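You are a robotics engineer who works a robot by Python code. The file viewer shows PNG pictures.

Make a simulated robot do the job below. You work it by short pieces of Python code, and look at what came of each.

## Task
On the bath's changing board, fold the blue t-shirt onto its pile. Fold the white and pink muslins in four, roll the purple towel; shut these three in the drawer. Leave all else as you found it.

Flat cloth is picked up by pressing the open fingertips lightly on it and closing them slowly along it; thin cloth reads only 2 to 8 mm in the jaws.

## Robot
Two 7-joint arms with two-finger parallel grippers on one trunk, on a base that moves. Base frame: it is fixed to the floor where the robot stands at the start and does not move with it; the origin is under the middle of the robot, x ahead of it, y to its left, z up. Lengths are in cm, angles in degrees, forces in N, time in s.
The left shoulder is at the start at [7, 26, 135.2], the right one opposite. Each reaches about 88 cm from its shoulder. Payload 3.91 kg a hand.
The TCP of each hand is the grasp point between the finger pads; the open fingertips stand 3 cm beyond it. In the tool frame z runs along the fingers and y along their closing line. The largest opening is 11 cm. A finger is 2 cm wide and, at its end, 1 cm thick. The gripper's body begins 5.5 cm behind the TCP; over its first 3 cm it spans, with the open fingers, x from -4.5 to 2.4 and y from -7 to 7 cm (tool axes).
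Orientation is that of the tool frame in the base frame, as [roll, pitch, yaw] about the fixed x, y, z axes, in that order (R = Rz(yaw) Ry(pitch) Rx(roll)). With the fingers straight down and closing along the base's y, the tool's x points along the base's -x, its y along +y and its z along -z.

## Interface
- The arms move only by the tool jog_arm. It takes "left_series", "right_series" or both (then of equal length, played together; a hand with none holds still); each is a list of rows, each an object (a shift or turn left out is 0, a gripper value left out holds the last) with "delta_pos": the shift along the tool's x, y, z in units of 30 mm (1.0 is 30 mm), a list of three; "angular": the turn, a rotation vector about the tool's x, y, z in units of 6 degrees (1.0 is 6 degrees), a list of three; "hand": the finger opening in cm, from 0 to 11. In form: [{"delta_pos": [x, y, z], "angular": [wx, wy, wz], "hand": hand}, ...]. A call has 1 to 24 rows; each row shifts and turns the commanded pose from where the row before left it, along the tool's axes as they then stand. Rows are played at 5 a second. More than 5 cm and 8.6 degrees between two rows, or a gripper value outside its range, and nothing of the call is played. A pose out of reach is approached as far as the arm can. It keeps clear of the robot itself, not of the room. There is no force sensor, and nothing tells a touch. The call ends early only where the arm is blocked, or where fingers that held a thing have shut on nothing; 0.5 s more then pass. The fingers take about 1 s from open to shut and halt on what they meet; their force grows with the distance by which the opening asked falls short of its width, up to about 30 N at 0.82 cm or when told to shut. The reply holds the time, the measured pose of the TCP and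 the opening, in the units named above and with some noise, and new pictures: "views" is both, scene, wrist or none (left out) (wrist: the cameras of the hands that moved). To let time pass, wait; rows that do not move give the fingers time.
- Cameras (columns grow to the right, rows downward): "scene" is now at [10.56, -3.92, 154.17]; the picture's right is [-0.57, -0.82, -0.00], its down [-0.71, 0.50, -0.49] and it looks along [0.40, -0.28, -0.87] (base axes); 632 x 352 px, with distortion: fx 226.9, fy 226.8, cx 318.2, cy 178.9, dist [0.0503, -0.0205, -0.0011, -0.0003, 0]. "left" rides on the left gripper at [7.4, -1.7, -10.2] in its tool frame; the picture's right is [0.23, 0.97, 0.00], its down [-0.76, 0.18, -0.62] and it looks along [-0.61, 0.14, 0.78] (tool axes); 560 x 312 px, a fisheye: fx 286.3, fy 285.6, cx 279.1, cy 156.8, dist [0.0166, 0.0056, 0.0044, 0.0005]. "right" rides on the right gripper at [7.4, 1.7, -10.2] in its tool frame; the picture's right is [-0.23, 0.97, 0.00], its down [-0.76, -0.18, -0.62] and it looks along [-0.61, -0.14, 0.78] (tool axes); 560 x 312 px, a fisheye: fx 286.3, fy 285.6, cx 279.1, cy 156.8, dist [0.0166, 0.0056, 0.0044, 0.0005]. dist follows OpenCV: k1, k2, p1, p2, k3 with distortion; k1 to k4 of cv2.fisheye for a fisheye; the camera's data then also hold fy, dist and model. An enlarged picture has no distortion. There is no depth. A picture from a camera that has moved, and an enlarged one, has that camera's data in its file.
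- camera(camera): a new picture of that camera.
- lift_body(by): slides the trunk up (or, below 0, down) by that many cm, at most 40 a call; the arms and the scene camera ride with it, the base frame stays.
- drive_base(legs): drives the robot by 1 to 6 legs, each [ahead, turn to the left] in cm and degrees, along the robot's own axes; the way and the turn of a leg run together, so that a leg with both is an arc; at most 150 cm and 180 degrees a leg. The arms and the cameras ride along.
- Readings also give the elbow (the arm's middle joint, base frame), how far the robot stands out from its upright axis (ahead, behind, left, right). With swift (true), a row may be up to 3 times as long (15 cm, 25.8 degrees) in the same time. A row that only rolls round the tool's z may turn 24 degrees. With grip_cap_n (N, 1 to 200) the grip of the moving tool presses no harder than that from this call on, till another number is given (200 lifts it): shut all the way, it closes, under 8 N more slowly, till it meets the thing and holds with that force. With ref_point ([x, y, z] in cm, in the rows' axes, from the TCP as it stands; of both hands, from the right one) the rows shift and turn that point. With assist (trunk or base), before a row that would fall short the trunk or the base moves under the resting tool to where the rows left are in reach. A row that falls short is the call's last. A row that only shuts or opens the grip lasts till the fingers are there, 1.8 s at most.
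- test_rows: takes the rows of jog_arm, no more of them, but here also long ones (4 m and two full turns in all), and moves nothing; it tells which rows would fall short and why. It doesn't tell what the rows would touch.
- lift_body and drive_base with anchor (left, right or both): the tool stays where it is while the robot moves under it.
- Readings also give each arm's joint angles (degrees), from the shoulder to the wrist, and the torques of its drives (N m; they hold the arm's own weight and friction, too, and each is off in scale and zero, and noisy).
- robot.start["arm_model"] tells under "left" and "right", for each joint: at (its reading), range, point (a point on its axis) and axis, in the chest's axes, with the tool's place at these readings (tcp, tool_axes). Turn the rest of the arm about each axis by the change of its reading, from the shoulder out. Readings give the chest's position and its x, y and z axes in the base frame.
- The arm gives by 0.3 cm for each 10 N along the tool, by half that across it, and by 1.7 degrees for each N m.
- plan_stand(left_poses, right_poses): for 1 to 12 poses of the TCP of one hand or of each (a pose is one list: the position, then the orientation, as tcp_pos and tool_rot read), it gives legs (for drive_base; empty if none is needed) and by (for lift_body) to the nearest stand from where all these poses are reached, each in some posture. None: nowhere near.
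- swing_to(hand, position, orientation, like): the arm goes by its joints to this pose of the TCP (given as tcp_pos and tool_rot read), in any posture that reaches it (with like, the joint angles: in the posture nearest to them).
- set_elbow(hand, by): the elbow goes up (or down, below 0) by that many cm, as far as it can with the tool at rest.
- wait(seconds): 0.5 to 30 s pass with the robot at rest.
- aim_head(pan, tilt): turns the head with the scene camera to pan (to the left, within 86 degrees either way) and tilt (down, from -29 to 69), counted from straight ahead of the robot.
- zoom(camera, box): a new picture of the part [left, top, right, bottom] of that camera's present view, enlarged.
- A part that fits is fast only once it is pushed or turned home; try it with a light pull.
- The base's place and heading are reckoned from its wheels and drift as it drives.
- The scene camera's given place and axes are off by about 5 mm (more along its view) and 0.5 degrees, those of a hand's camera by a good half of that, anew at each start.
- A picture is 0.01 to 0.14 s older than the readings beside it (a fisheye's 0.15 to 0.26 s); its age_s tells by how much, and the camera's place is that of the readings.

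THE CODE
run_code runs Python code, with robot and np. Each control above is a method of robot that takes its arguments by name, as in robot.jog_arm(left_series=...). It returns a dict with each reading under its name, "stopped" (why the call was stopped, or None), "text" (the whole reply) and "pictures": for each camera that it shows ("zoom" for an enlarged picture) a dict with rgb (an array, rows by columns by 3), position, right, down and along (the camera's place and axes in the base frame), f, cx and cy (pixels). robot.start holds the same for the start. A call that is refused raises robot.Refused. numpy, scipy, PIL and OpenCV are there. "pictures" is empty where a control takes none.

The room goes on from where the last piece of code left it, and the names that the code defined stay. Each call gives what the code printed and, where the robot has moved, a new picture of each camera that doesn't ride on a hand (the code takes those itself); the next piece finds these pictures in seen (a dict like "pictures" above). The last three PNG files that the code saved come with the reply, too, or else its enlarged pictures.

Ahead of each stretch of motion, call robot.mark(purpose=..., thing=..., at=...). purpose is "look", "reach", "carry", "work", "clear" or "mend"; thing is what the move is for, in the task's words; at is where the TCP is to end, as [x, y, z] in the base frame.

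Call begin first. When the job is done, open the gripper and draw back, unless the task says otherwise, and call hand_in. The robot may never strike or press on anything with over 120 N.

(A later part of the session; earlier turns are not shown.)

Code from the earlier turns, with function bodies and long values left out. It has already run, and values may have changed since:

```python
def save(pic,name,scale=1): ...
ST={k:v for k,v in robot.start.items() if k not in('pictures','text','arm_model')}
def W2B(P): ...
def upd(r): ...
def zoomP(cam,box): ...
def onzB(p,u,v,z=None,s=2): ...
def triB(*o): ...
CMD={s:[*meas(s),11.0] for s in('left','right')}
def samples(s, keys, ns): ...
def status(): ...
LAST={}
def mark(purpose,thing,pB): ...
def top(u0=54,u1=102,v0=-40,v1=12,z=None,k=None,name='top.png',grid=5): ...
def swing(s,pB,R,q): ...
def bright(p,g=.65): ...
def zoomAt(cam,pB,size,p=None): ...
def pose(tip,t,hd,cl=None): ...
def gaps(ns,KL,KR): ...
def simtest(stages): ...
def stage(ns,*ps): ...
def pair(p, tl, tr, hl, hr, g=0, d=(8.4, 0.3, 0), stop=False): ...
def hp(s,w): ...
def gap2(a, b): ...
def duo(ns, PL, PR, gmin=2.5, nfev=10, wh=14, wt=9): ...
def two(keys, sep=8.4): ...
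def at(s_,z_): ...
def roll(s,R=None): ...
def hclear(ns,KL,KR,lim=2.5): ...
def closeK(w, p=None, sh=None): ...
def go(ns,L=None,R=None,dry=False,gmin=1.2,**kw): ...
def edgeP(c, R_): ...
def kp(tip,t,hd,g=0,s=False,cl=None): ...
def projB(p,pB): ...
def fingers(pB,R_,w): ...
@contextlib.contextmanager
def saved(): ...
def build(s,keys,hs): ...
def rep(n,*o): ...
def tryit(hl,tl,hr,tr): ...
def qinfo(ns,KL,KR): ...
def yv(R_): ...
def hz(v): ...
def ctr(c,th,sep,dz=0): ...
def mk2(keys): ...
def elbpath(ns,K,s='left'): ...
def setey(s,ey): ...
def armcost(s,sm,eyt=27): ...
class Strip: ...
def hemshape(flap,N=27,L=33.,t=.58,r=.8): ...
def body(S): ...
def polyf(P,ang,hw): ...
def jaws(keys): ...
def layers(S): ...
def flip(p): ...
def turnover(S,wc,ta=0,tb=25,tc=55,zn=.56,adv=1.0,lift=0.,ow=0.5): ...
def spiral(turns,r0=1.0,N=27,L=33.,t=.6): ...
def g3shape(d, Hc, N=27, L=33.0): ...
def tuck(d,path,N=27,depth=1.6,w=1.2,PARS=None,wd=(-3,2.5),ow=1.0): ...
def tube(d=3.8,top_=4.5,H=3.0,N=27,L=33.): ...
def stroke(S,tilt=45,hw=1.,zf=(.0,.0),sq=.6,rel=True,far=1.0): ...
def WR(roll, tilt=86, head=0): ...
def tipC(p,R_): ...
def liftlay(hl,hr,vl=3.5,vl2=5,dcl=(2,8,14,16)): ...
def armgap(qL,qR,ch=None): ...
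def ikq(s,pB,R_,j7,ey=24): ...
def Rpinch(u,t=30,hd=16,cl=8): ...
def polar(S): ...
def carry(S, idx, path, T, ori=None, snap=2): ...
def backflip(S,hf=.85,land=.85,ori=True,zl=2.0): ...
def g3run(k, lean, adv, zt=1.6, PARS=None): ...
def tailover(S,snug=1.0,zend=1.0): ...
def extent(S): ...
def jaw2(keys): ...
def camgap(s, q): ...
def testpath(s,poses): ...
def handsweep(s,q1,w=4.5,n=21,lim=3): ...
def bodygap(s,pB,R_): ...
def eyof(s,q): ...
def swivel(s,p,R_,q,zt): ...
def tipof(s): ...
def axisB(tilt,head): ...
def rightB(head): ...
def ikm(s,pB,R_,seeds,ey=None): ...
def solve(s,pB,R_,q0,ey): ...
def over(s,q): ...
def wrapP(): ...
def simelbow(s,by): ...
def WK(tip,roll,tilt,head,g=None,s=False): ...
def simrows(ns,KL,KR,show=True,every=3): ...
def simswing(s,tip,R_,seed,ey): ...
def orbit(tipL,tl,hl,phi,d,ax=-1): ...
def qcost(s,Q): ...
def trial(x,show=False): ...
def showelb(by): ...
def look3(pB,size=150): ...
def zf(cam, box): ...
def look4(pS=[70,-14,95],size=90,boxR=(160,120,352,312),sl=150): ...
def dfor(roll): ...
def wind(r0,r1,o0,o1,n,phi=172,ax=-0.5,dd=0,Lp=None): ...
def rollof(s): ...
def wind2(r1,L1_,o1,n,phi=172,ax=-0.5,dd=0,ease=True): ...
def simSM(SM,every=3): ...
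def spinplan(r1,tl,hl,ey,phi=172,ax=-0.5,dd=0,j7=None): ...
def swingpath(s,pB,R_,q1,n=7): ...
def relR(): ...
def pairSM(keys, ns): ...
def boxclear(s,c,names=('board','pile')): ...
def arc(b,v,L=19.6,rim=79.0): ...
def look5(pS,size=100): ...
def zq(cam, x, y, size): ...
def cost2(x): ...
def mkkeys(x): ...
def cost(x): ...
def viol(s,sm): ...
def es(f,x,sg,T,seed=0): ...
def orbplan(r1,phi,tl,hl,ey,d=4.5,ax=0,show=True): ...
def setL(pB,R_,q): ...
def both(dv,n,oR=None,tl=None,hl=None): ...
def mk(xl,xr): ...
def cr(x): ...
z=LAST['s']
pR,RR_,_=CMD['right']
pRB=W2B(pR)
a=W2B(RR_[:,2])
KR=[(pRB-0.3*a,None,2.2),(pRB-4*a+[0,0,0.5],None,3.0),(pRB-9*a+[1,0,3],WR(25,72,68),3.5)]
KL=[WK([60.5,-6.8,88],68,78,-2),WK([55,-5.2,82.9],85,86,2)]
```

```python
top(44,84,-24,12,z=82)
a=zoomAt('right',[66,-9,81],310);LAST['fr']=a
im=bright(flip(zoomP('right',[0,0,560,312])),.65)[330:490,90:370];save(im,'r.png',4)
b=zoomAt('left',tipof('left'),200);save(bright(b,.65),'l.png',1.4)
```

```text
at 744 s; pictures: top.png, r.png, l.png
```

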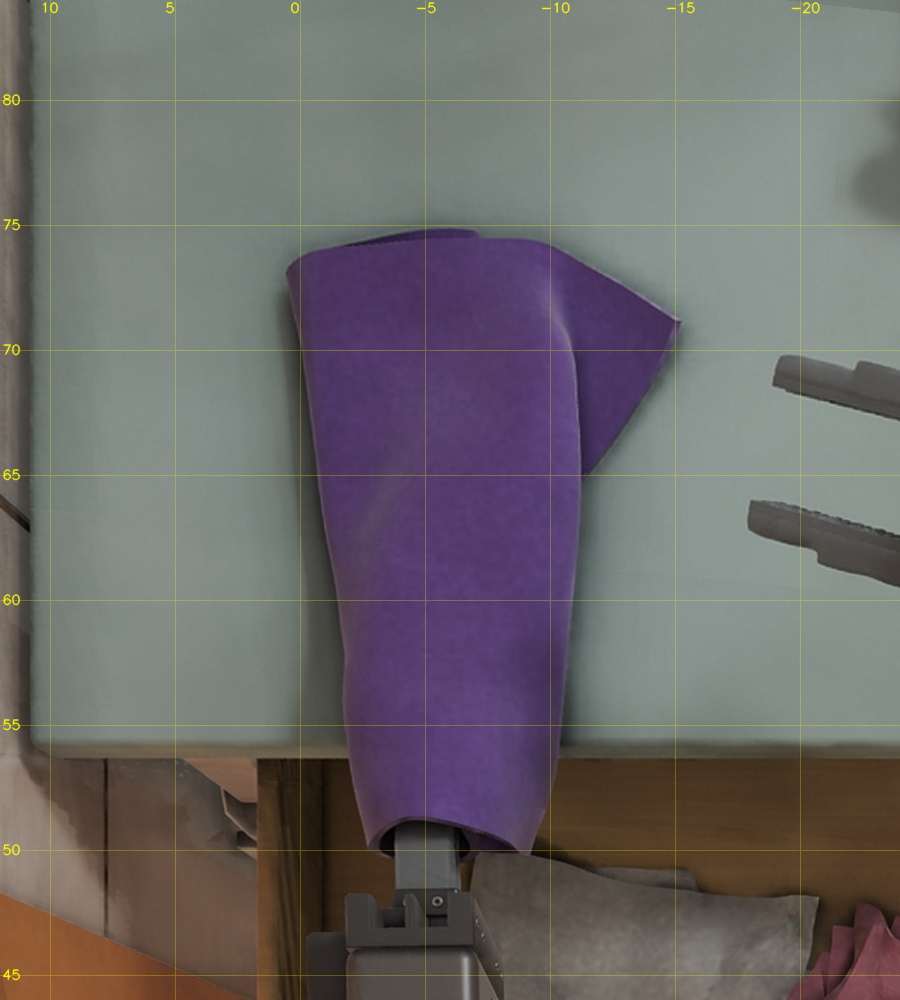

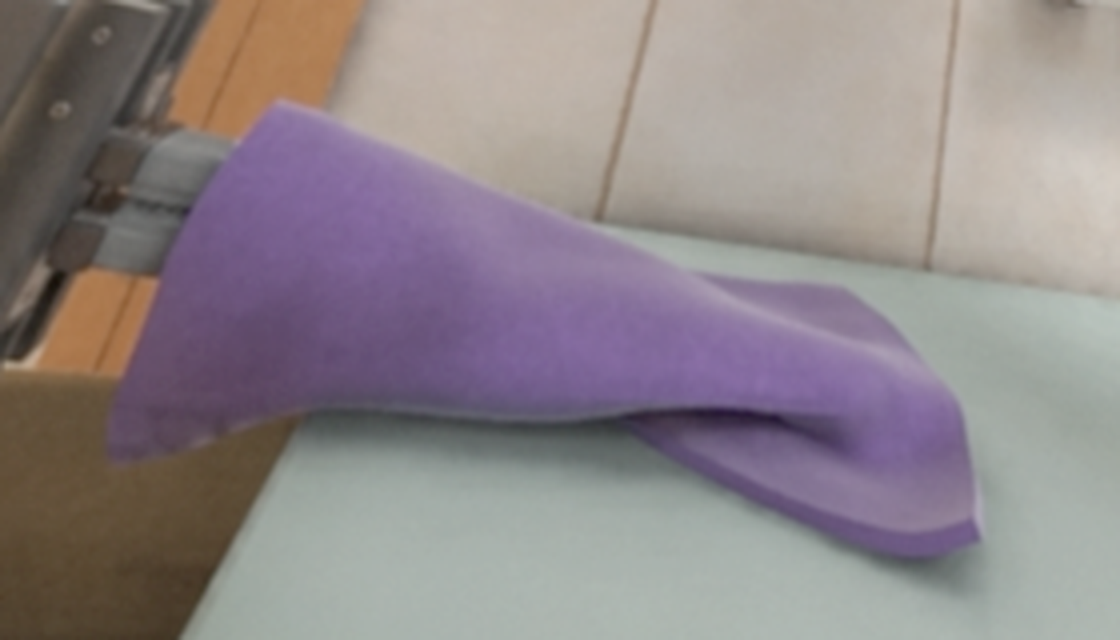

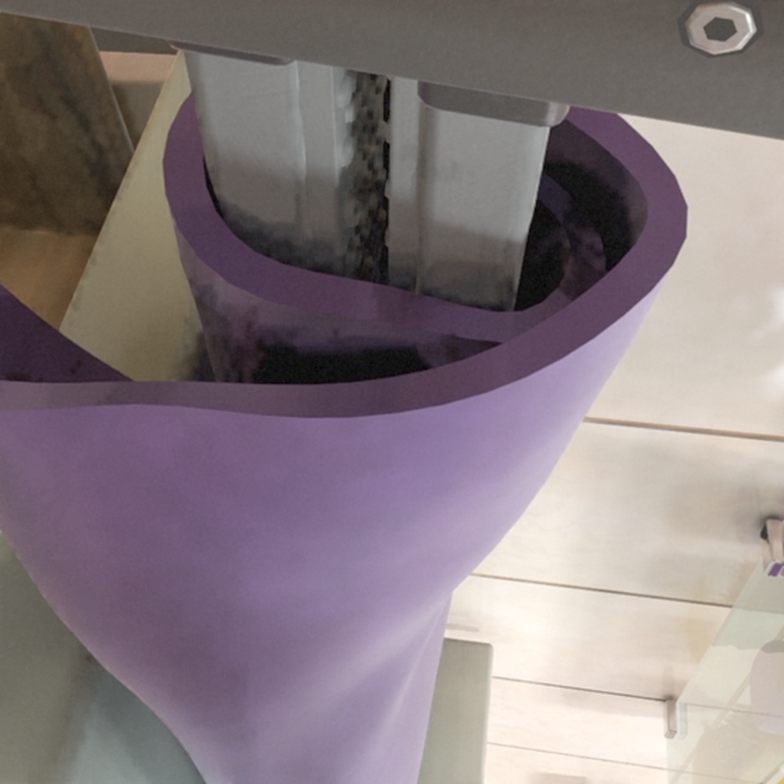

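```python
def KLf(x): return [WK([63,x[3]+1,94],95,x[0],x[1]),WK([69,x[3],104.5],108,52,x[2])]
xl,c=es(lambda x:viol('left',samples('left',KLf(x),[4,4]))+0.03*abs(x[2]+8)+0.1*abs(x[3]+7)+0.01*abs(x[0]-70),[70,-5,-10,-7],[2,3,3,.6],8);print(xl.round(1),c)
KL=KLf(xl);KR=[WK([66,-21,96],10,80,72,6),WK([70,-19.5,97],0,86,76,8)]
with saved():
    simrows([8,8],KL,KR,every=2);print(boxclear('right',CMD['right']))
```

```text
[ 70.1 -17.9 -11.7  -7. ] 0.113111031562419
   1 L[-24, -1, -18, 79, 6, 27, 82] m5 el[11, 0, 107] R[-4, 23, -31, 101, -28, -4, -8] m20 el[34, -61, 107] d19.5 ax8.8 gap8.0 arm16.5
   3 L[-23, 4, -19, 90, 1, 12, 85] m8 el[11, 3, 107] R[-2, 24, -30, 98, -30, 0, -4] m20 el[35, -61, 108] d18.6 ax9.2 gap8.0 arm16.6
   5 L[-21, 7, -19, 100, -4, -3, 90] m10 el[12, 5, 107] R[0, 24, -28, 96, -33, 5, 1] m20 el[37, -61, 108] d17.9 ax9.8 gap8.0 arm17.3
   7 L[-18, 9, -18, 107, -9, -17, 97] m11 el[13, 7, 106] R[2, 24, -28, 93, -34, 8, 4] m20 el[38, -61, 108] d17.5 ax10.3 gap8.0 arm17.8
   9 L[-15, 8, -18, 113, -10, -31, 102] m10 el[15, 6, 106] R[4, 23, -27, 90, -36, 11, 7] m20 el[39, -60, 108] d17.0 ax10.3 gap8.0 arm17.8
  11 L[-11, 4, -18, 118, -9, -46, 106] m8 el[18, 4, 105] R[6, 22, -27, 86, -38, 14, 9] m19 el[41, -60, 108] d16.6 ax10.4 gap8.0 arm17.9
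  13 L[-7, -1, -18, 121, -4, -60, 104] m5 el[21, 2, 105] R[9, 22, -28, 82, -40, 17, 10] m19 el[42, -59, 108] d16.7 ax10.8 gap8.0 arm18.6
  15 L[-4, -4, -21, 123, 6, -68, 97] m2 el[24, 0, 105] R[10, 21, -28, 80, -41, 19, 11] m18 el[43, -58, 108] d17.0 ax11.4 gap8.0 arm19.4
   {'left': (0.01, {}), 'right': (0.01, {'post': (-2.1, 8), 'glass': (-1.5, 8)})} steps [(2.1, 4.0), (0.8, 2.4)]
7.320748688968904
at 744 s; pictures: none, as the robot has not moved
```

```python
KL=[WK([63,-6,94],95,70,-15),WK([68.5,-6.5,104],108,53,-14)]
with saved(): simrows([8,8],KL,None,every=4)
mark('mend','purple towel',KL[-1][0])
go([8,8],L=KL,quiet=True)
look5([68,-8,93])
```

```text
3 L[-24, 2, -18, 90, 2, 12, 84] m7 el[10, 2, 107] R d16.5 ax6.7 gap8.0 arm13.8
   7 L[-19, 6, -18, 107, -6, -17, 95] m10 el[13, 5, 106] R d14.5 ax5.5 gap8.0 arm13.3
  11 L[-12, 3, -17, 118, -9, -45, 104] m8 el[18, 4, 105] R d16.0 ax5.3 gap8.0 arm15.8
  15 L[-4, 0, -16, 123, -12, -66, 114] m5 el[23, 2, 105] R d18.8 ax6.7 gap8.0 arm18.6
   {'left': (0.0, {}), 'right': (0.0, {})} steps [(2.1, 3.6), (0.0, 0.0)]
L [ 66.16  -5.86 105.85] err [-0.01  0.06  0.04] 0.1 w 0.35 q [-4, 0, -16, 123, -13, -66, 114] elb [ 23.   2. 105.] {}
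R [ 60.06 -22.21  95.1 ] err [ 0.   -0.24  0.03] 0.1 w 3.47 q [-5, 23, -32, 102, -26, -7, -12] elb [ 34. -61. 107.] {}
  t 747.5 chest [ 20.42 -23.5  142.86]
at 749 s; pictures: scene, tw.png, full2.png
```

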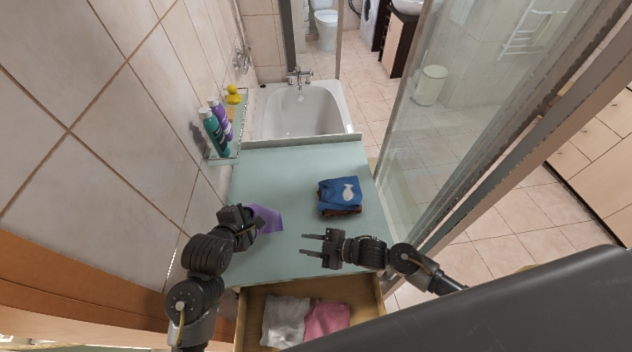

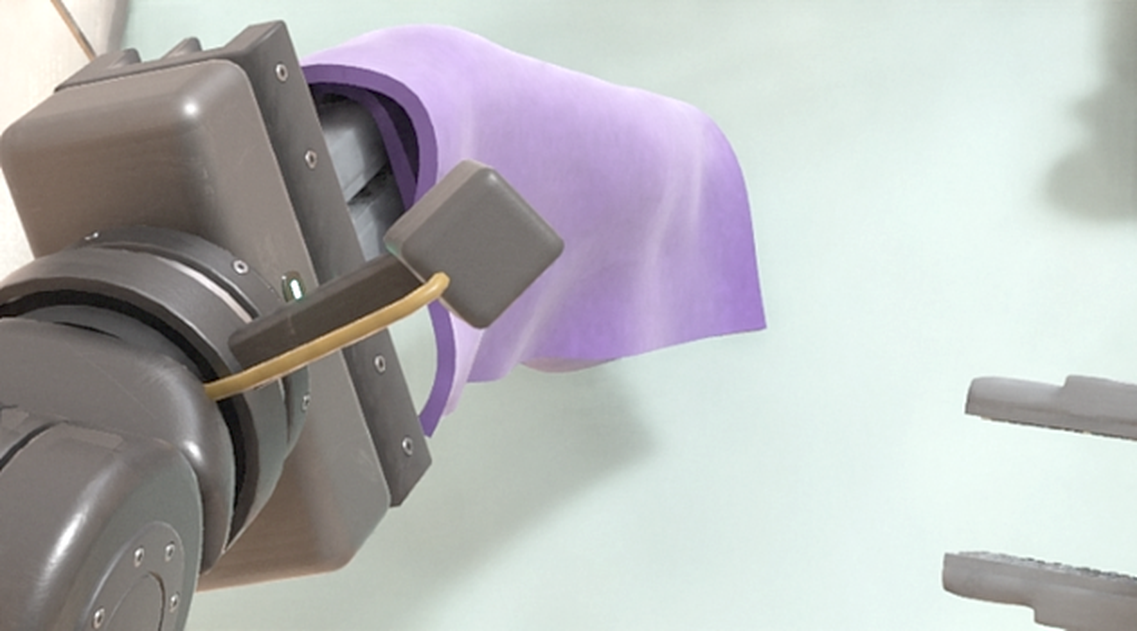

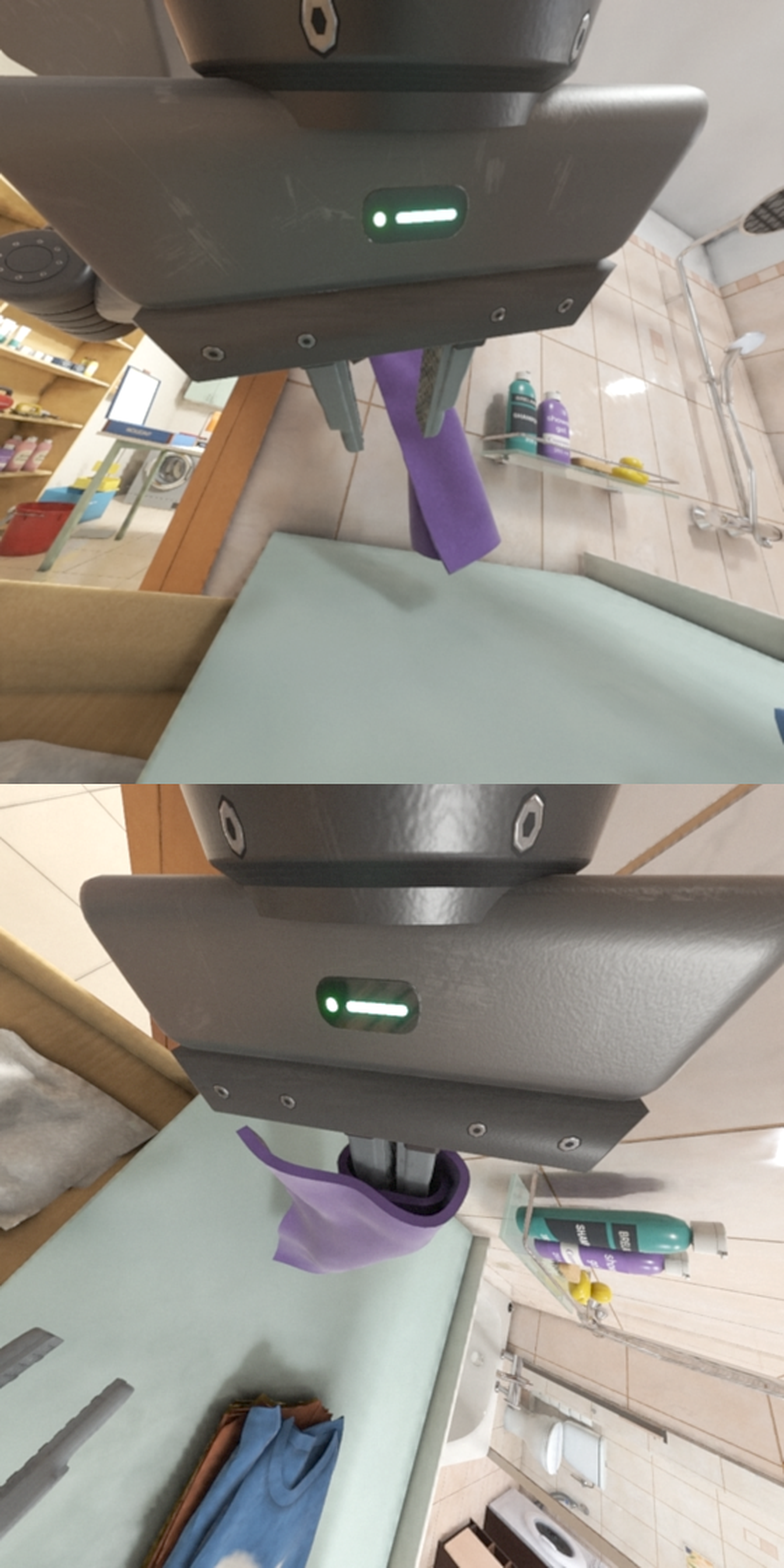

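```python
z=LAST['s'];fl=LAST['fl'];fr=LAST['fr']
print('C3',triB((z,765,327,1.8),(fl,273,1258-784,1.4),(fr,449,574,1.4)))
print('C2',triB((z,428,436,1.8),(fl,240,1130-784,1.4)))
print('far bottom',triB((z,700,108,1.8),(fr,500,543,1.4)))
print('core near',triB((z,560,372,1.8),(fr,413,548,1.4)))
a=zoomAt('right',[71,-8,92],200);LAST['zr']=a;b=zoomAt('left',[68,-9,95],240);LAST['zl']=b
save(np.hstack([bright(a,.65),bright(b,.65)]),'r.png',1.4)
```

```text
C3 (array([ 70.77, -12.74,  84.87]), array([0.17, 0.1 , 0.07]))
C2 (array([ 59.3 ,  -7.73, 104.74]), array([0.18, 0.18]))
far bottom (array([ 77.59, -10.92,  87.47]), array([0.19, 0.19]))
core near (array([70.14, -6.21, 84.76]), array([0., 0.]))
at 749 s; pictures: r.png
```

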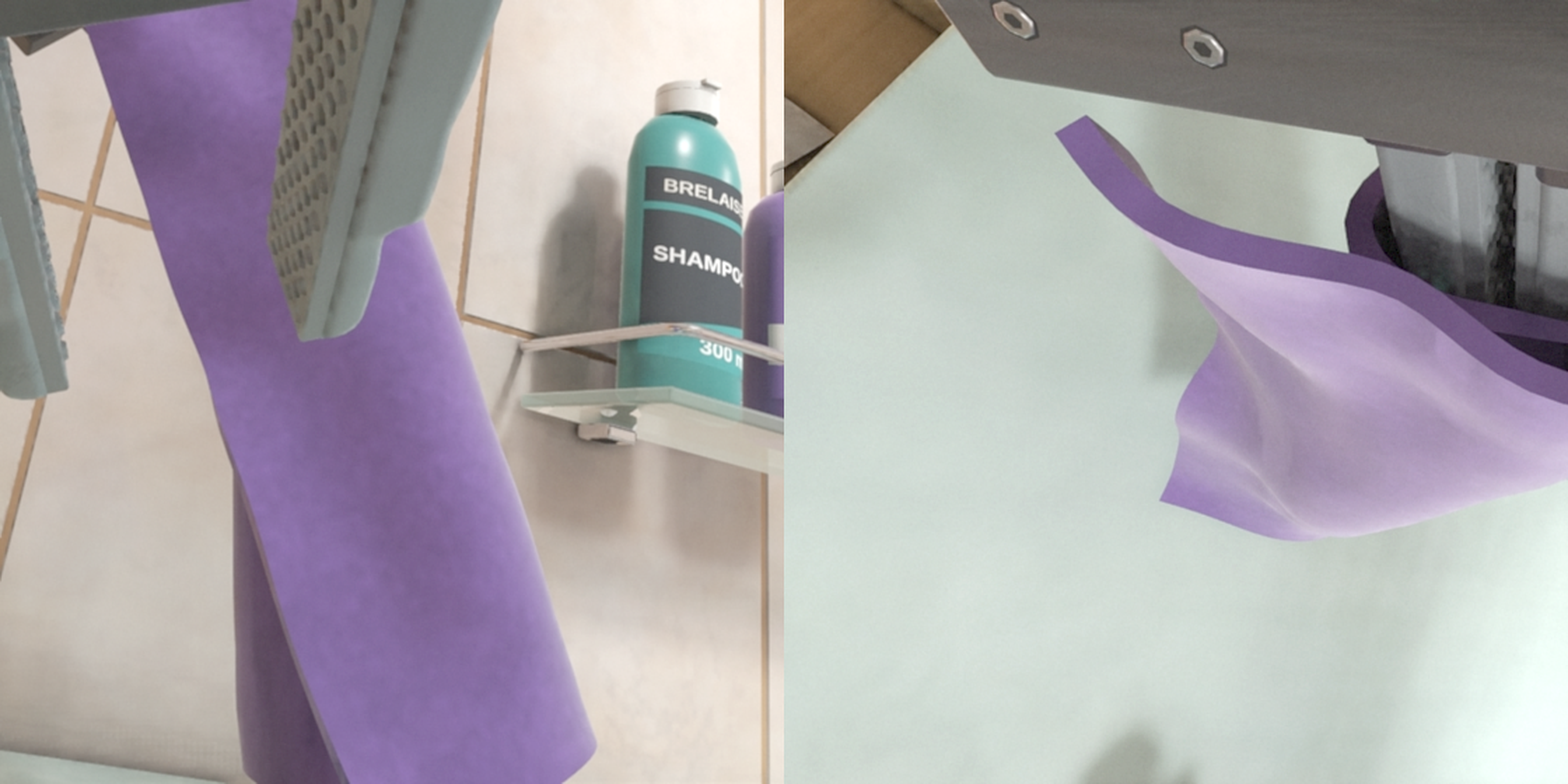

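```python
top(26,60,-50,10,z=69.5)
```

```text
at 749 s; pictures: top.png
```

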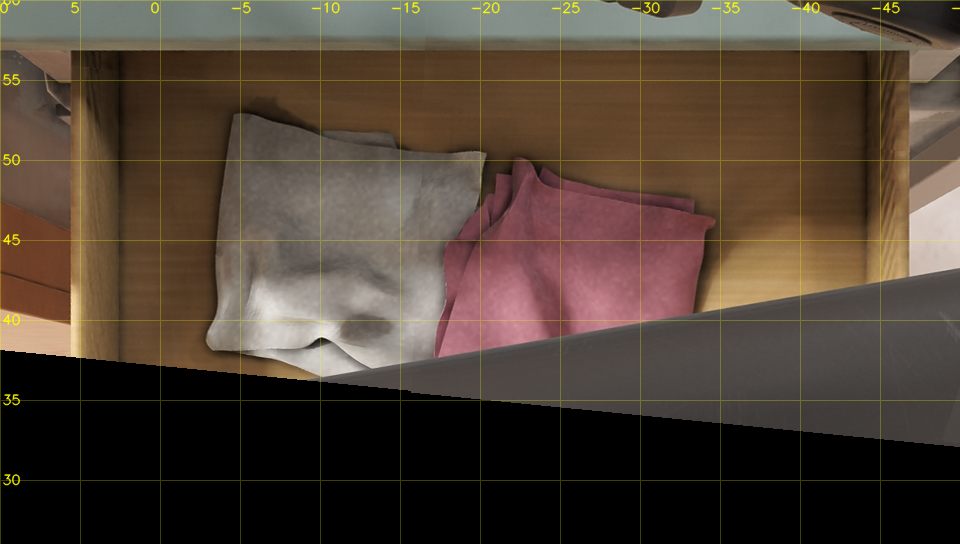

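```python
def onvB(p,x,y,v,s=1.4):
    P0=onzB(p,x,y,80,s);c=W2B(np.array(p['position']));d=P0-c;return (c+d*(v-c[1])/d[1]).round(1)
a=LAST['zr']
print('core near',[onvB(a,x,y,-6.2).tolist() for x,y in((233,465),(237,600),(243,765))])
print('edge',[onvB(a,x,y,v).tolist() for x,y,v in((88,32,-9.2),(150,210,-10),(210,380,-10.8),(275,590,-11.7),(345,780,-12.4))])
print('far',[onvB(a,x,y,v).tolist() for x,y,v in((422,222,-8.5),(470,345,-9),(530,540,-10),(597,745,-10.5))])
z=LAST['s'];print('scene far side',[onzB(z,x,y,zz,1.8).round(1).tolist() for x,y,zz in((430,26,104),(520,58,98),(600,85,93),(700,108,87.5))])
print(W2B(np.array(a['position'])).round(1))
```

```text
core near [[67.7, -6.2, 92.6], [68.5, -6.2, 89.0], [69.5, -6.2, 84.9]]
edge [[59.9, -9.2, 103.3], [62.6, -10.0, 98.4], [64.9, -10.8, 94.3], [67.2, -11.7, 89.9], [69.2, -12.4, 86.4]]
far [[71.7, -8.5, 101.0], [73.5, -9.0, 97.4], [75.4, -10.0, 92.3], [77.5, -10.5, 87.6]]
scene far side [[71.2, -6.6, 104.0], [73.7, -7.5, 98.0], [75.6, -8.8, 93.0], [77.7, -11.0, 87.5]]
[ 57.2 -33.8  91.5]
at 749 s; pictures: none, as the robot has not moved
```

```python
for by,hr in ((-2,82),(-2.5,85)):
  with saved():
    simelbow('right',by)
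    KL=[WK([69,-4.5,104.5],52,53,-11)];KR=[WK([70.3,-14,96.8],18,88,hr,9)]
    simrows([9],KL,KR,every=3);print(boxclear('right',CMD['right']))
    simrows([5],None,[WK([71.3,-2,96.8],18,88,hr,9)],every=5)
```

```text
elbow [-11.   7.  -7. 100. -50. -13. -22.] 0.0 [ 28. -53. 105.] m 10.7 clear 4.1 arm (18.7, 15, 14)
   2 L[-2, 5, -21, 123, -10, -67, 102] m8 el[24, 6, 105] R[-4, 8, -8, 92, -54, -6, -20] m11 el[33, -52, 105] d17.1 ax8.0 gap8.0 arm17.5
   5 L[1, 11, -27, 123, -5, -67, 84] m12 el[25, 10, 106] R[7, 8, -10, 77, -60, 4, -21] m11 el[40, -51, 106] d15.5 ax9.8 gap8.0 arm16.5
   8 L[4, 16, -32, 123, -2, -67, 72] m15 el[26, 13, 106] R[16, 7, -13, 64, -63, 13, -24] m11 el[45, -50, 107] d15.0 ax11.1 gap8.0 arm17.2
   {'left': (0.0, {'wall': (1.6, 8)}), 'right': (0.0, {'post': (2.1, 7), 'glass': (2.7, 7)})} steps [(0.3, 7.7), (1.6, 3.0)]
3.9316456059177654
   4 L R[24, -4, -20, 48, -54, 12, -30] m4 el[49, -41, 110] d11.6 ax10.1 gap5.2 arm11.9
   {'left': (0.0, {'wall': (1.6, 8)}), 'right': (0.0, {'post': (3.3, 5)})} steps [(0.0, 0.0), (3.0, 0.0)]
  elbow [-11.  -0.   3.  99. -61. -17. -27.] 0.0 [ 27. -49. 105.] m 6.2 clear 4.1 arm (18.7, 15, 14)
   2 L[-2, 5, -21, 123, -10, -67, 102] m8 el[24, 6, 105] R[-3, 1, 2, 90, -65, -11, -25] m7 el[33, -49, 105] d17.1 ax8.0 gap8.0 arm17.6
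   5 L[1, 11, -27, 123, -5, -67, 84] m12 el[25, 10, 106] R[9, 3, -1, 73, -70, -1, -27] m8 el[41, -48, 106] d15.5 ax9.8 gap8.0 arm16.7
   8 L[4, 16, -32, 123, -2, -67, 72] m15 el[26, 13, 106] R[18, 4, -4, 56, -74, 7, -32] m9 el[47, -48, 108] d15.0 ax11.1 gap8.0 arm17.6
   {'left': (0.0, {'wall': (1.6, 8)}), 'right': (0.0, {'post': (3.2, 5), 'glass': (3.4, 7), 'pile': (3.4, 15)})} steps [(0.3, 7.7), (1.6, 3.3)]
3.208787788014263
   4 L R[28, -7, -12, 38, -63, 9, -39] m4 el[51, -39, 111] d11.6 ax10.1 gap5.3 arm12.4
   {'left': (0.0, {'wall': (1.6, 8)}), 'right': (0.0, {'pile': (3.3, 15)})} steps [(0.0, 0.0), (3.0, 0.0)]
at 749 s; pictures: none, as the robot has not moved
```

```python
with saved():
    RL=WR(50,53,-12);tipL=np.array([63.5,-5,104.]);qL,e=solve('left',tipC(tipL,RL),RL,np.array(ST['left_joint angles'])+[0,0,0,0,0,0,-58],23.5);swingpath('left',tipC(tipL,RL),RL,qL,4);setL(tipC(tipL,RL),RL,qL)
    for by in (-2.3,):
        simelbow('right',by)
        simrows([6],None,[WK([64.7,-14.5,96.3],18,88,83,9)],every=3);print(boxclear('right',CMD['right']))
        simrows([5],None,[WK([66,-2.3,96.3],18,88,83,9)],every=5)
```

```text
[-13.  -3. -12. 130. -12. -66.  50.] [ 18.  -0. 105.] {}
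   [68.5, -6.4, 104.0] d18.9 ax6.7 m5 g8.0
   [66.8, -6.0, 104.0] d18.8 ax7.9 m5 g8.0
   [65.2, -5.5, 104.0] d19.0 ax9.2 m4 g8.0
   [63.5, -5.0, 104.0] d19.4 ax10.5 m4 g8.0
  elbow [-11.   0.   2.  99. -60. -16. -27.] 0.0 [ 27. -49. 105.] m 6.6 clear 4.1 arm (17.5, 15, 13)
   2 L R[-3, 2, 1, 87, -66, -6, -25] m8 el[33, -49, 105] d16.9 ax10.8 gap8.0 arm17.3
   5 L R[7, 3, -2, 72, -72, 5, -28] m8 el[39, -48, 106] d15.0 ax11.1 gap8.0 arm17.6
   {'left': (0.0, {}), 'right': (0.0, {})} steps [(0.0, 0.0), (1.3, 4.6)]
6.097209376972188
   4 L R[15, -8, -9, 57, -61, 2, -36] m1 el[43, -40, 107] d11.7 ax10.1 gap5.1 arm12.2
   {'left': (0.0, {}), 'right': (0.0, {})} steps [(0.0, 0.0), (3.1, 0.0)]
at 749 s; pictures: none, as the robot has not moved
```

```python
mark('carry','purple towel',tipC(tipL,RL))
swing('left',tipC(tipL,RL),RL,qL)
mark('reach','purple towel',[65,-6,96.3])
r=upd(robot.set_elbow(hand='right',by=-1.9));print(r['stopped']);status()
look5([64,-7,93])
```

```text
L [ 61.12  -4.5  105.8 ] err [-0.04  0.01 -0.01] 0.3 w 0.37 q [-13, -2, -12, 130, -12, -65, 51] elb [ 18.   0. 105.] {}
R [ 60.06 -22.15  95.1 ] err [-0.   -0.19  0.03] 0.2 w 3.47 q [-5, 23, -32, 102, -26, -7, -12] elb [ 34. -61. 107.] {}
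  t 751.3 chest [ 20.41 -23.44 142.9 ]
None
L [ 61.18  -4.43 105.79] err [ 0.03  0.08 -0.02] 0.4 w 0.37 q [-13, -2, -12, 130, -13, -66, 52] elb [ 18.   0. 105.] {}
R [ 60.03 -22.08  95.05] err [-0.03 -0.11 -0.02] 0.1 w 3.47 q [-10, 14, -16, 101, -42, -10, -18] elb [ 30. -56. 106.] {}
  t 752.6 chest [ 20.4  -23.42 142.84]
at 755 s; pictures: scene, tw.png, full2.png
```

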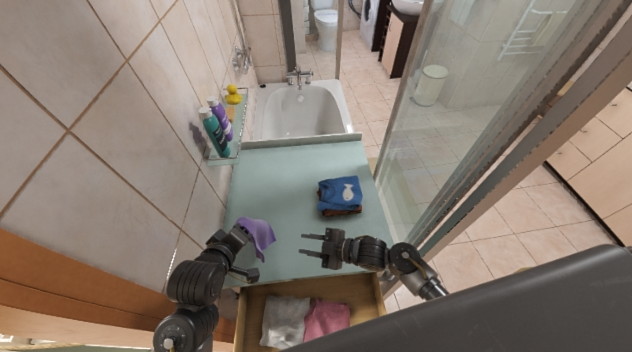

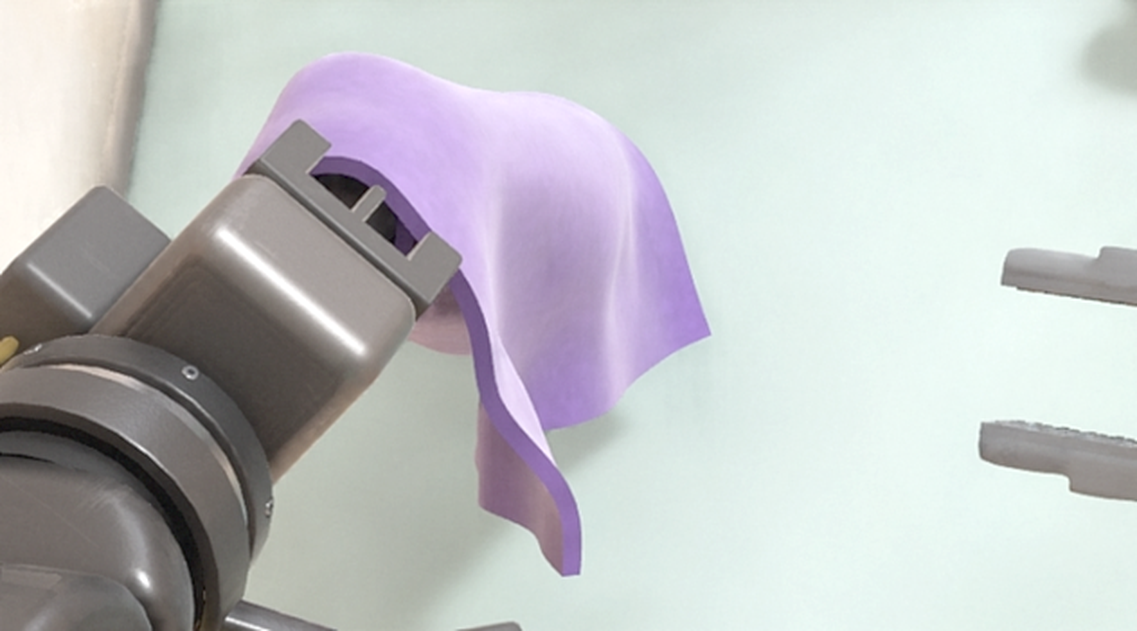

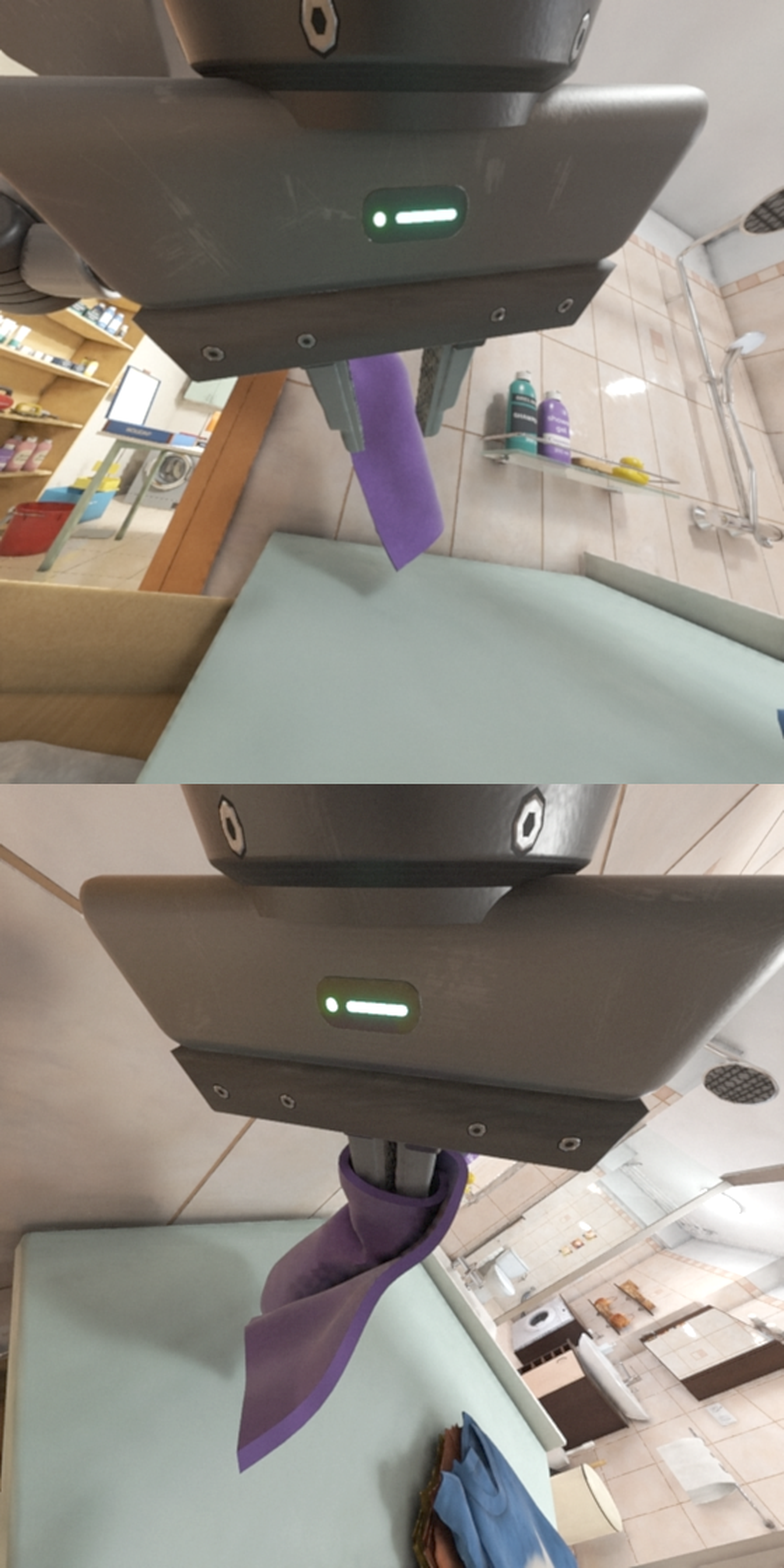

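```python
z=LAST['s'];fl=LAST['fl'];fr=LAST['fr']
print('C3',triB((z,710,334,1.8),(fr,398,571,1.4)))
print('C2',triB((z,570,575,1.8),(fl,240,1470-784,1.4)))
print('bend',triB((z,481,507,1.8),(fl,246,1322-784,1.4)))
print('core near',triB((z,455,353,1.8),(fl,262,1305-784,1.4)))
a=zoomAt('right',[65,-7,93],230);LAST['zr']=a;b=zoomAt('left',[64,-6,93],240);LAST['zl']=b
save(np.hstack([bright(a,.65),bright(b,.6)]),'r.png',1.4)
```

```text
C3 (array([67.32, -9.51, 83.55]), array([0.11, 0.11]))
C2 (array([ 53.47,  -9.66, 102.44]), array([0.05, 0.05]))
bend (array([56.79, -6.37, 98.52]), array([0.07, 0.07]))
core near (array([65.74, -2.62, 87.35]), array([0.22, 0.22]))
at 755 s; pictures: r.png
```

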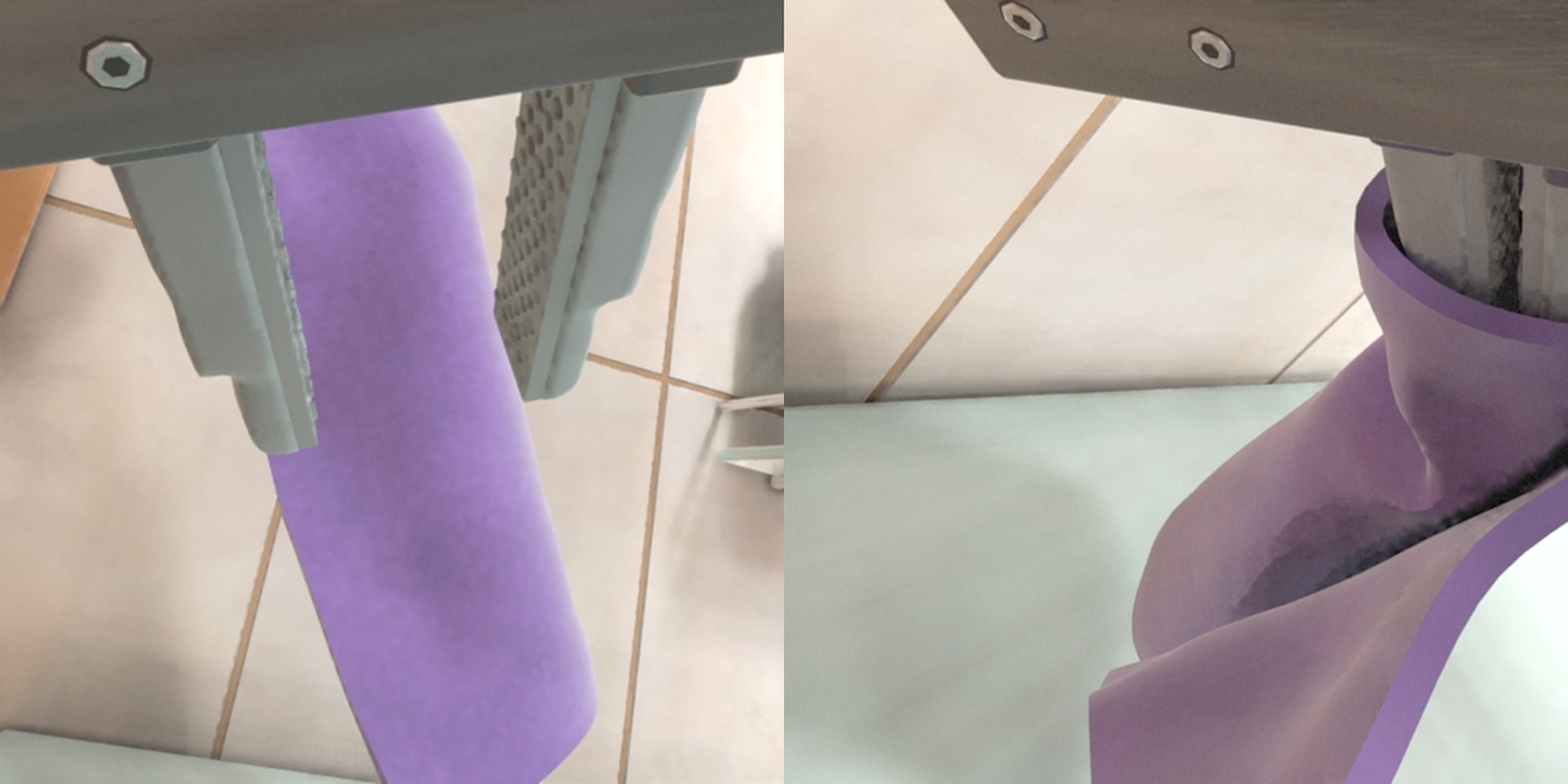

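```python
a=LAST['zr'];b=LAST['zl']
print('far',[onvB(a,x,y,v).tolist() for x,y,v in((470,190,-4.5),(497,315,-5),(530,450,-5.5),(560,580,-6),(597,710,-7))])
print('edge',[onvB(a,x,y,v).tolist() for x,y,v in((268,455,-7),(310,590,-7.8),(378,780,-9))])
print('scene far',[onzB(z,x,y,zz,1.8).round(1).tolist() for x,y,zz in((345,53,102),(450,85,97),(545,93,91),(635,143,86.5),(240,170,102))])
def onuB2(p,x,y,u,s=1.4):
    c=W2B(np.array(p['position']));d=W2B(np.array(p['along'])+np.array(p['right'])*(x/s-p['cx'])/p['f']+np.array(p['down'])*(y/s-p['cy'])/p['f']);return (c+d*(u-c[0])/d[0]).round(1)
print('L cam',W2B(np.array(b['position'])).round(1))
print('core left sil',[onuB2(b,x-784,y,u).tolist() for x,y,u in((1385,337,63.5),(1300,410,64.5),(1230,465,65.5),(1165,530,66.5),(1135,610,67))])
print('dent',[onuB2(b,x-784,y,u).tolist() for x,y,u in((1430,500,63),(1430,500,64))])
```

```text
far [[66.3, -4.5, 104.7], [68.1, -5.0, 99.9], [70.1, -5.5, 95.2], [71.7, -6.0, 91.1], [73.1, -7.0, 87.5]]
edge [[60.7, -7.0, 92.9], [62.8, -7.8, 89.5], [65.6, -9.0, 85.3]]
scene far [[68.1, -2.9, 102.0], [69.6, -4.3, 97.0], [72.4, -5.5, 91.0], [72.7, -7.5, 86.5], [64.9, -0.5, 102.0]]
L cam [ 49.9  -8.8 109.3]
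core left sil [[63.5, -2.3, 101.6], [64.5, -1.7, 97.6], [65.5, -0.9, 93.6], [66.5, -0.5, 88.9], [67.0, -1.7, 85.6]]
dent [[63.0, -6.1, 100.8], [64.0, -5.9, 100.1]]
at 755 s; pictures: none, as the robot has not moved
```

```python
KR=[WK([65.7,-13,95.5],17,89,82,8.3),WK([67.4,-1,95.5],17,89,83,8.3)]
with saved():
    simrows([6,10],None,KR,every=4);print(boxclear('right',CMD['right']))
```

```text
3 L R[4, 12, -19, 80, -51, 11, -18] m13 el[38, -54, 106] d16.2 ax11.7 gap8.0 arm17.7
   7 L R[12, 8, -24, 68, -53, 17, -21] m10 el[43, -50, 107] d13.8 ax12.2 gap8.0 arm16.3
  11 L R[17, 2, -27, 60, -50, 16, -23] m7 el[45, -45, 107] d12.8 ax11.8 gap7.9 arm14.2
  15 L R[20, -2, -29, 52, -47, 17, -25] m4 el[47, -42, 108] d13.4 ax11.5 gap5.2 arm13.0
   {'left': (0.01, {}), 'right': (0.0, {'post': (2.4, 7)})} steps [(0.0, 0.0), (1.6, 5.1)]
5.071089706605051
at 755 s; pictures: none, as the robot has not moved
```

```python
KR=[WK([66.0,-10.5,95.5],17,89,82,8.3)]
mark('reach','purple towel',tipC([67.4,-1,95.5],WR(17,89,83)))
go([7],R=KR,quiet=True)
z=zoomAt('scene',[64,-6,95],80);LAST['s']=z;save(bright(z,.7),'tw.png',1.8)
a=flip(zoomP('right',[0,0,560,312]));b=flip(zoomP('left',[0,0,560,312]));LAST['fr']=a;LAST['fl']=b
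save(np.hstack([bright(a,.7)[180:,100:460],bright(b,.7)[180:,100:460]]),'full2.png',2.1)
```

```text
L [ 61.2   -4.44 105.78] err [ 0.04  0.06 -0.03] 0.3 w 0.37 q [-13, -2, -12, 130, -13, -66, 52] elb [ 18.   0. 105.] {}
R [ 65.55 -13.62  95.59] err [-0.03 -0.15  0.04] 0.3 w 8.28 q [11, 8, -24, 69, -52, 16, -20] elb [ 43. -50. 106.] {}
  t 757.0 chest [ 20.43 -23.44 142.84]
at 757 s; pictures: scene, tw.png, full2.png
```

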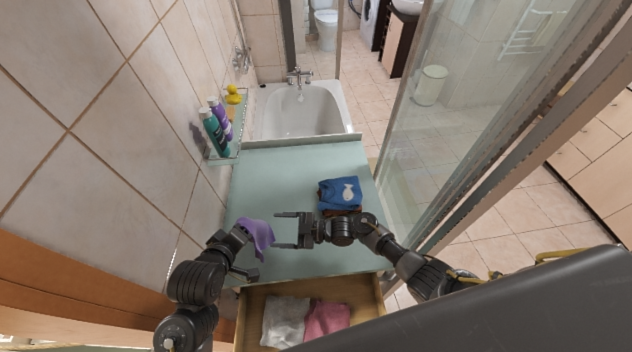

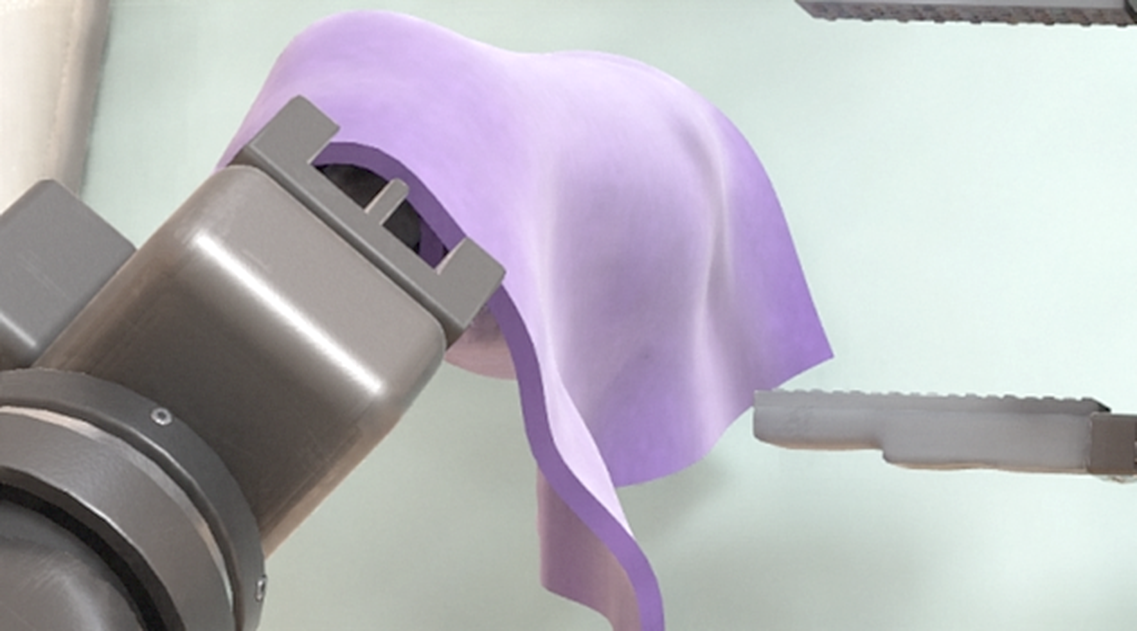

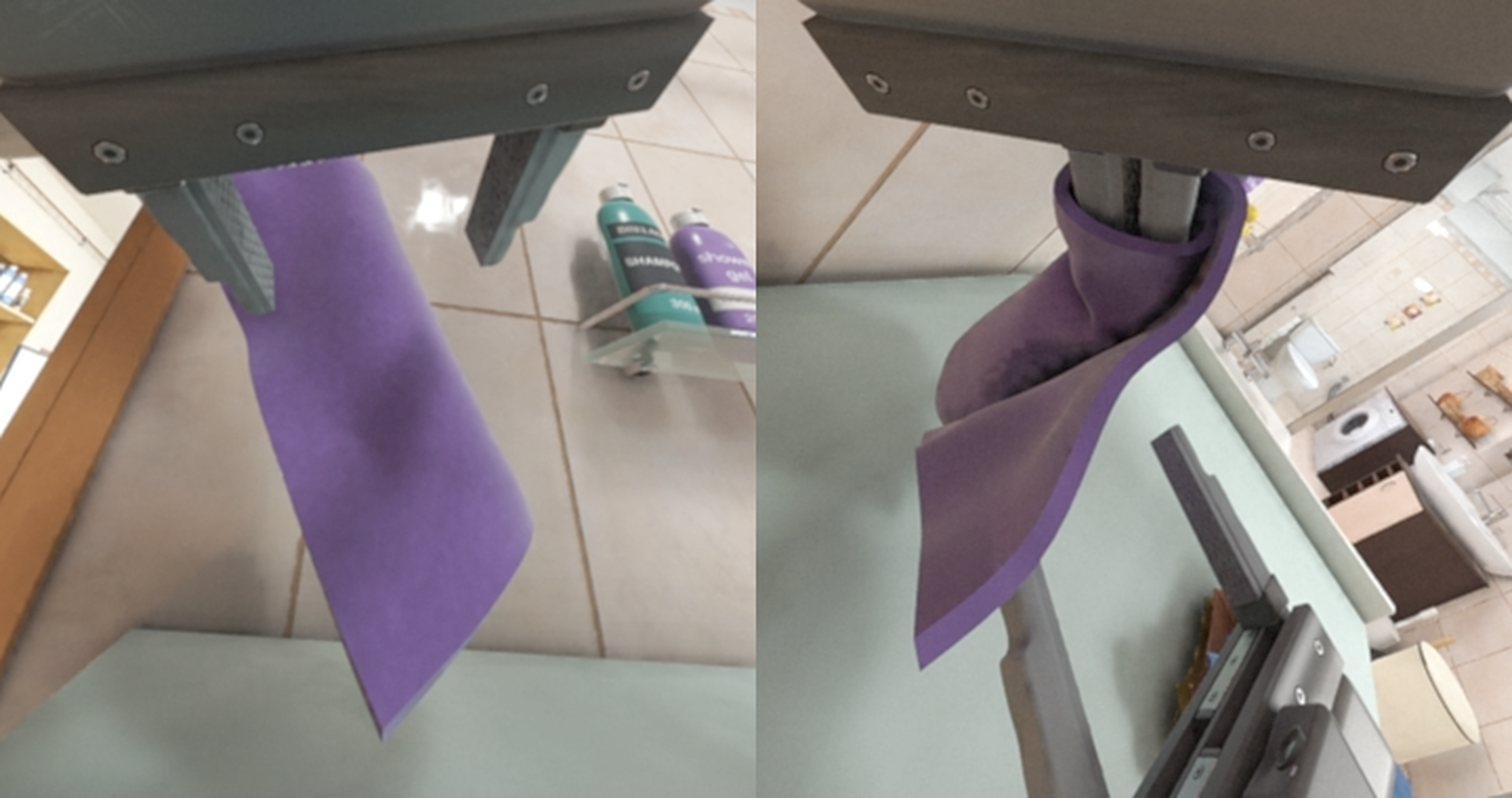

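```python
KR=[WK([67.2,-1,95.5],17,89,83,8.0)]
go([11],R=KR,quiet=True)
def look6(pS=[64,-5,95],size=80):
    z=zoomAt('scene',pS,size);LAST['s']=z;save(bright(z,.7),'tw.png',1.8)
    a=flip(zoomP('right',[0,0,560,312]));b=flip(zoomP('left',[0,0,560,312]));LAST['fr']=a;LAST['fl']=b
    save(np.hstack([bright(a,.7)[180:,100:460],bright(b,.7)[180:,100:460]]),'full2.png',2.1)
look6()
```

```text
L [ 61.19  -4.45 105.78] err [ 0.03  0.06 -0.03] 0.4 w 0.37 q [-13, -2, -12, 130, -12, -66, 52] elb [ 18.   0. 105.] {}
R [66.77 -4.13 95.49] err [-0.06 -0.16 -0.06] 0.3 w 7.98 q [20, -2, -30, 54, -47, 17, -24] elb [ 46. -42. 108.] {}
  t 760.1 chest [ 20.41 -23.44 142.84]
at 761 s; pictures: scene, tw.png, full2.png
```

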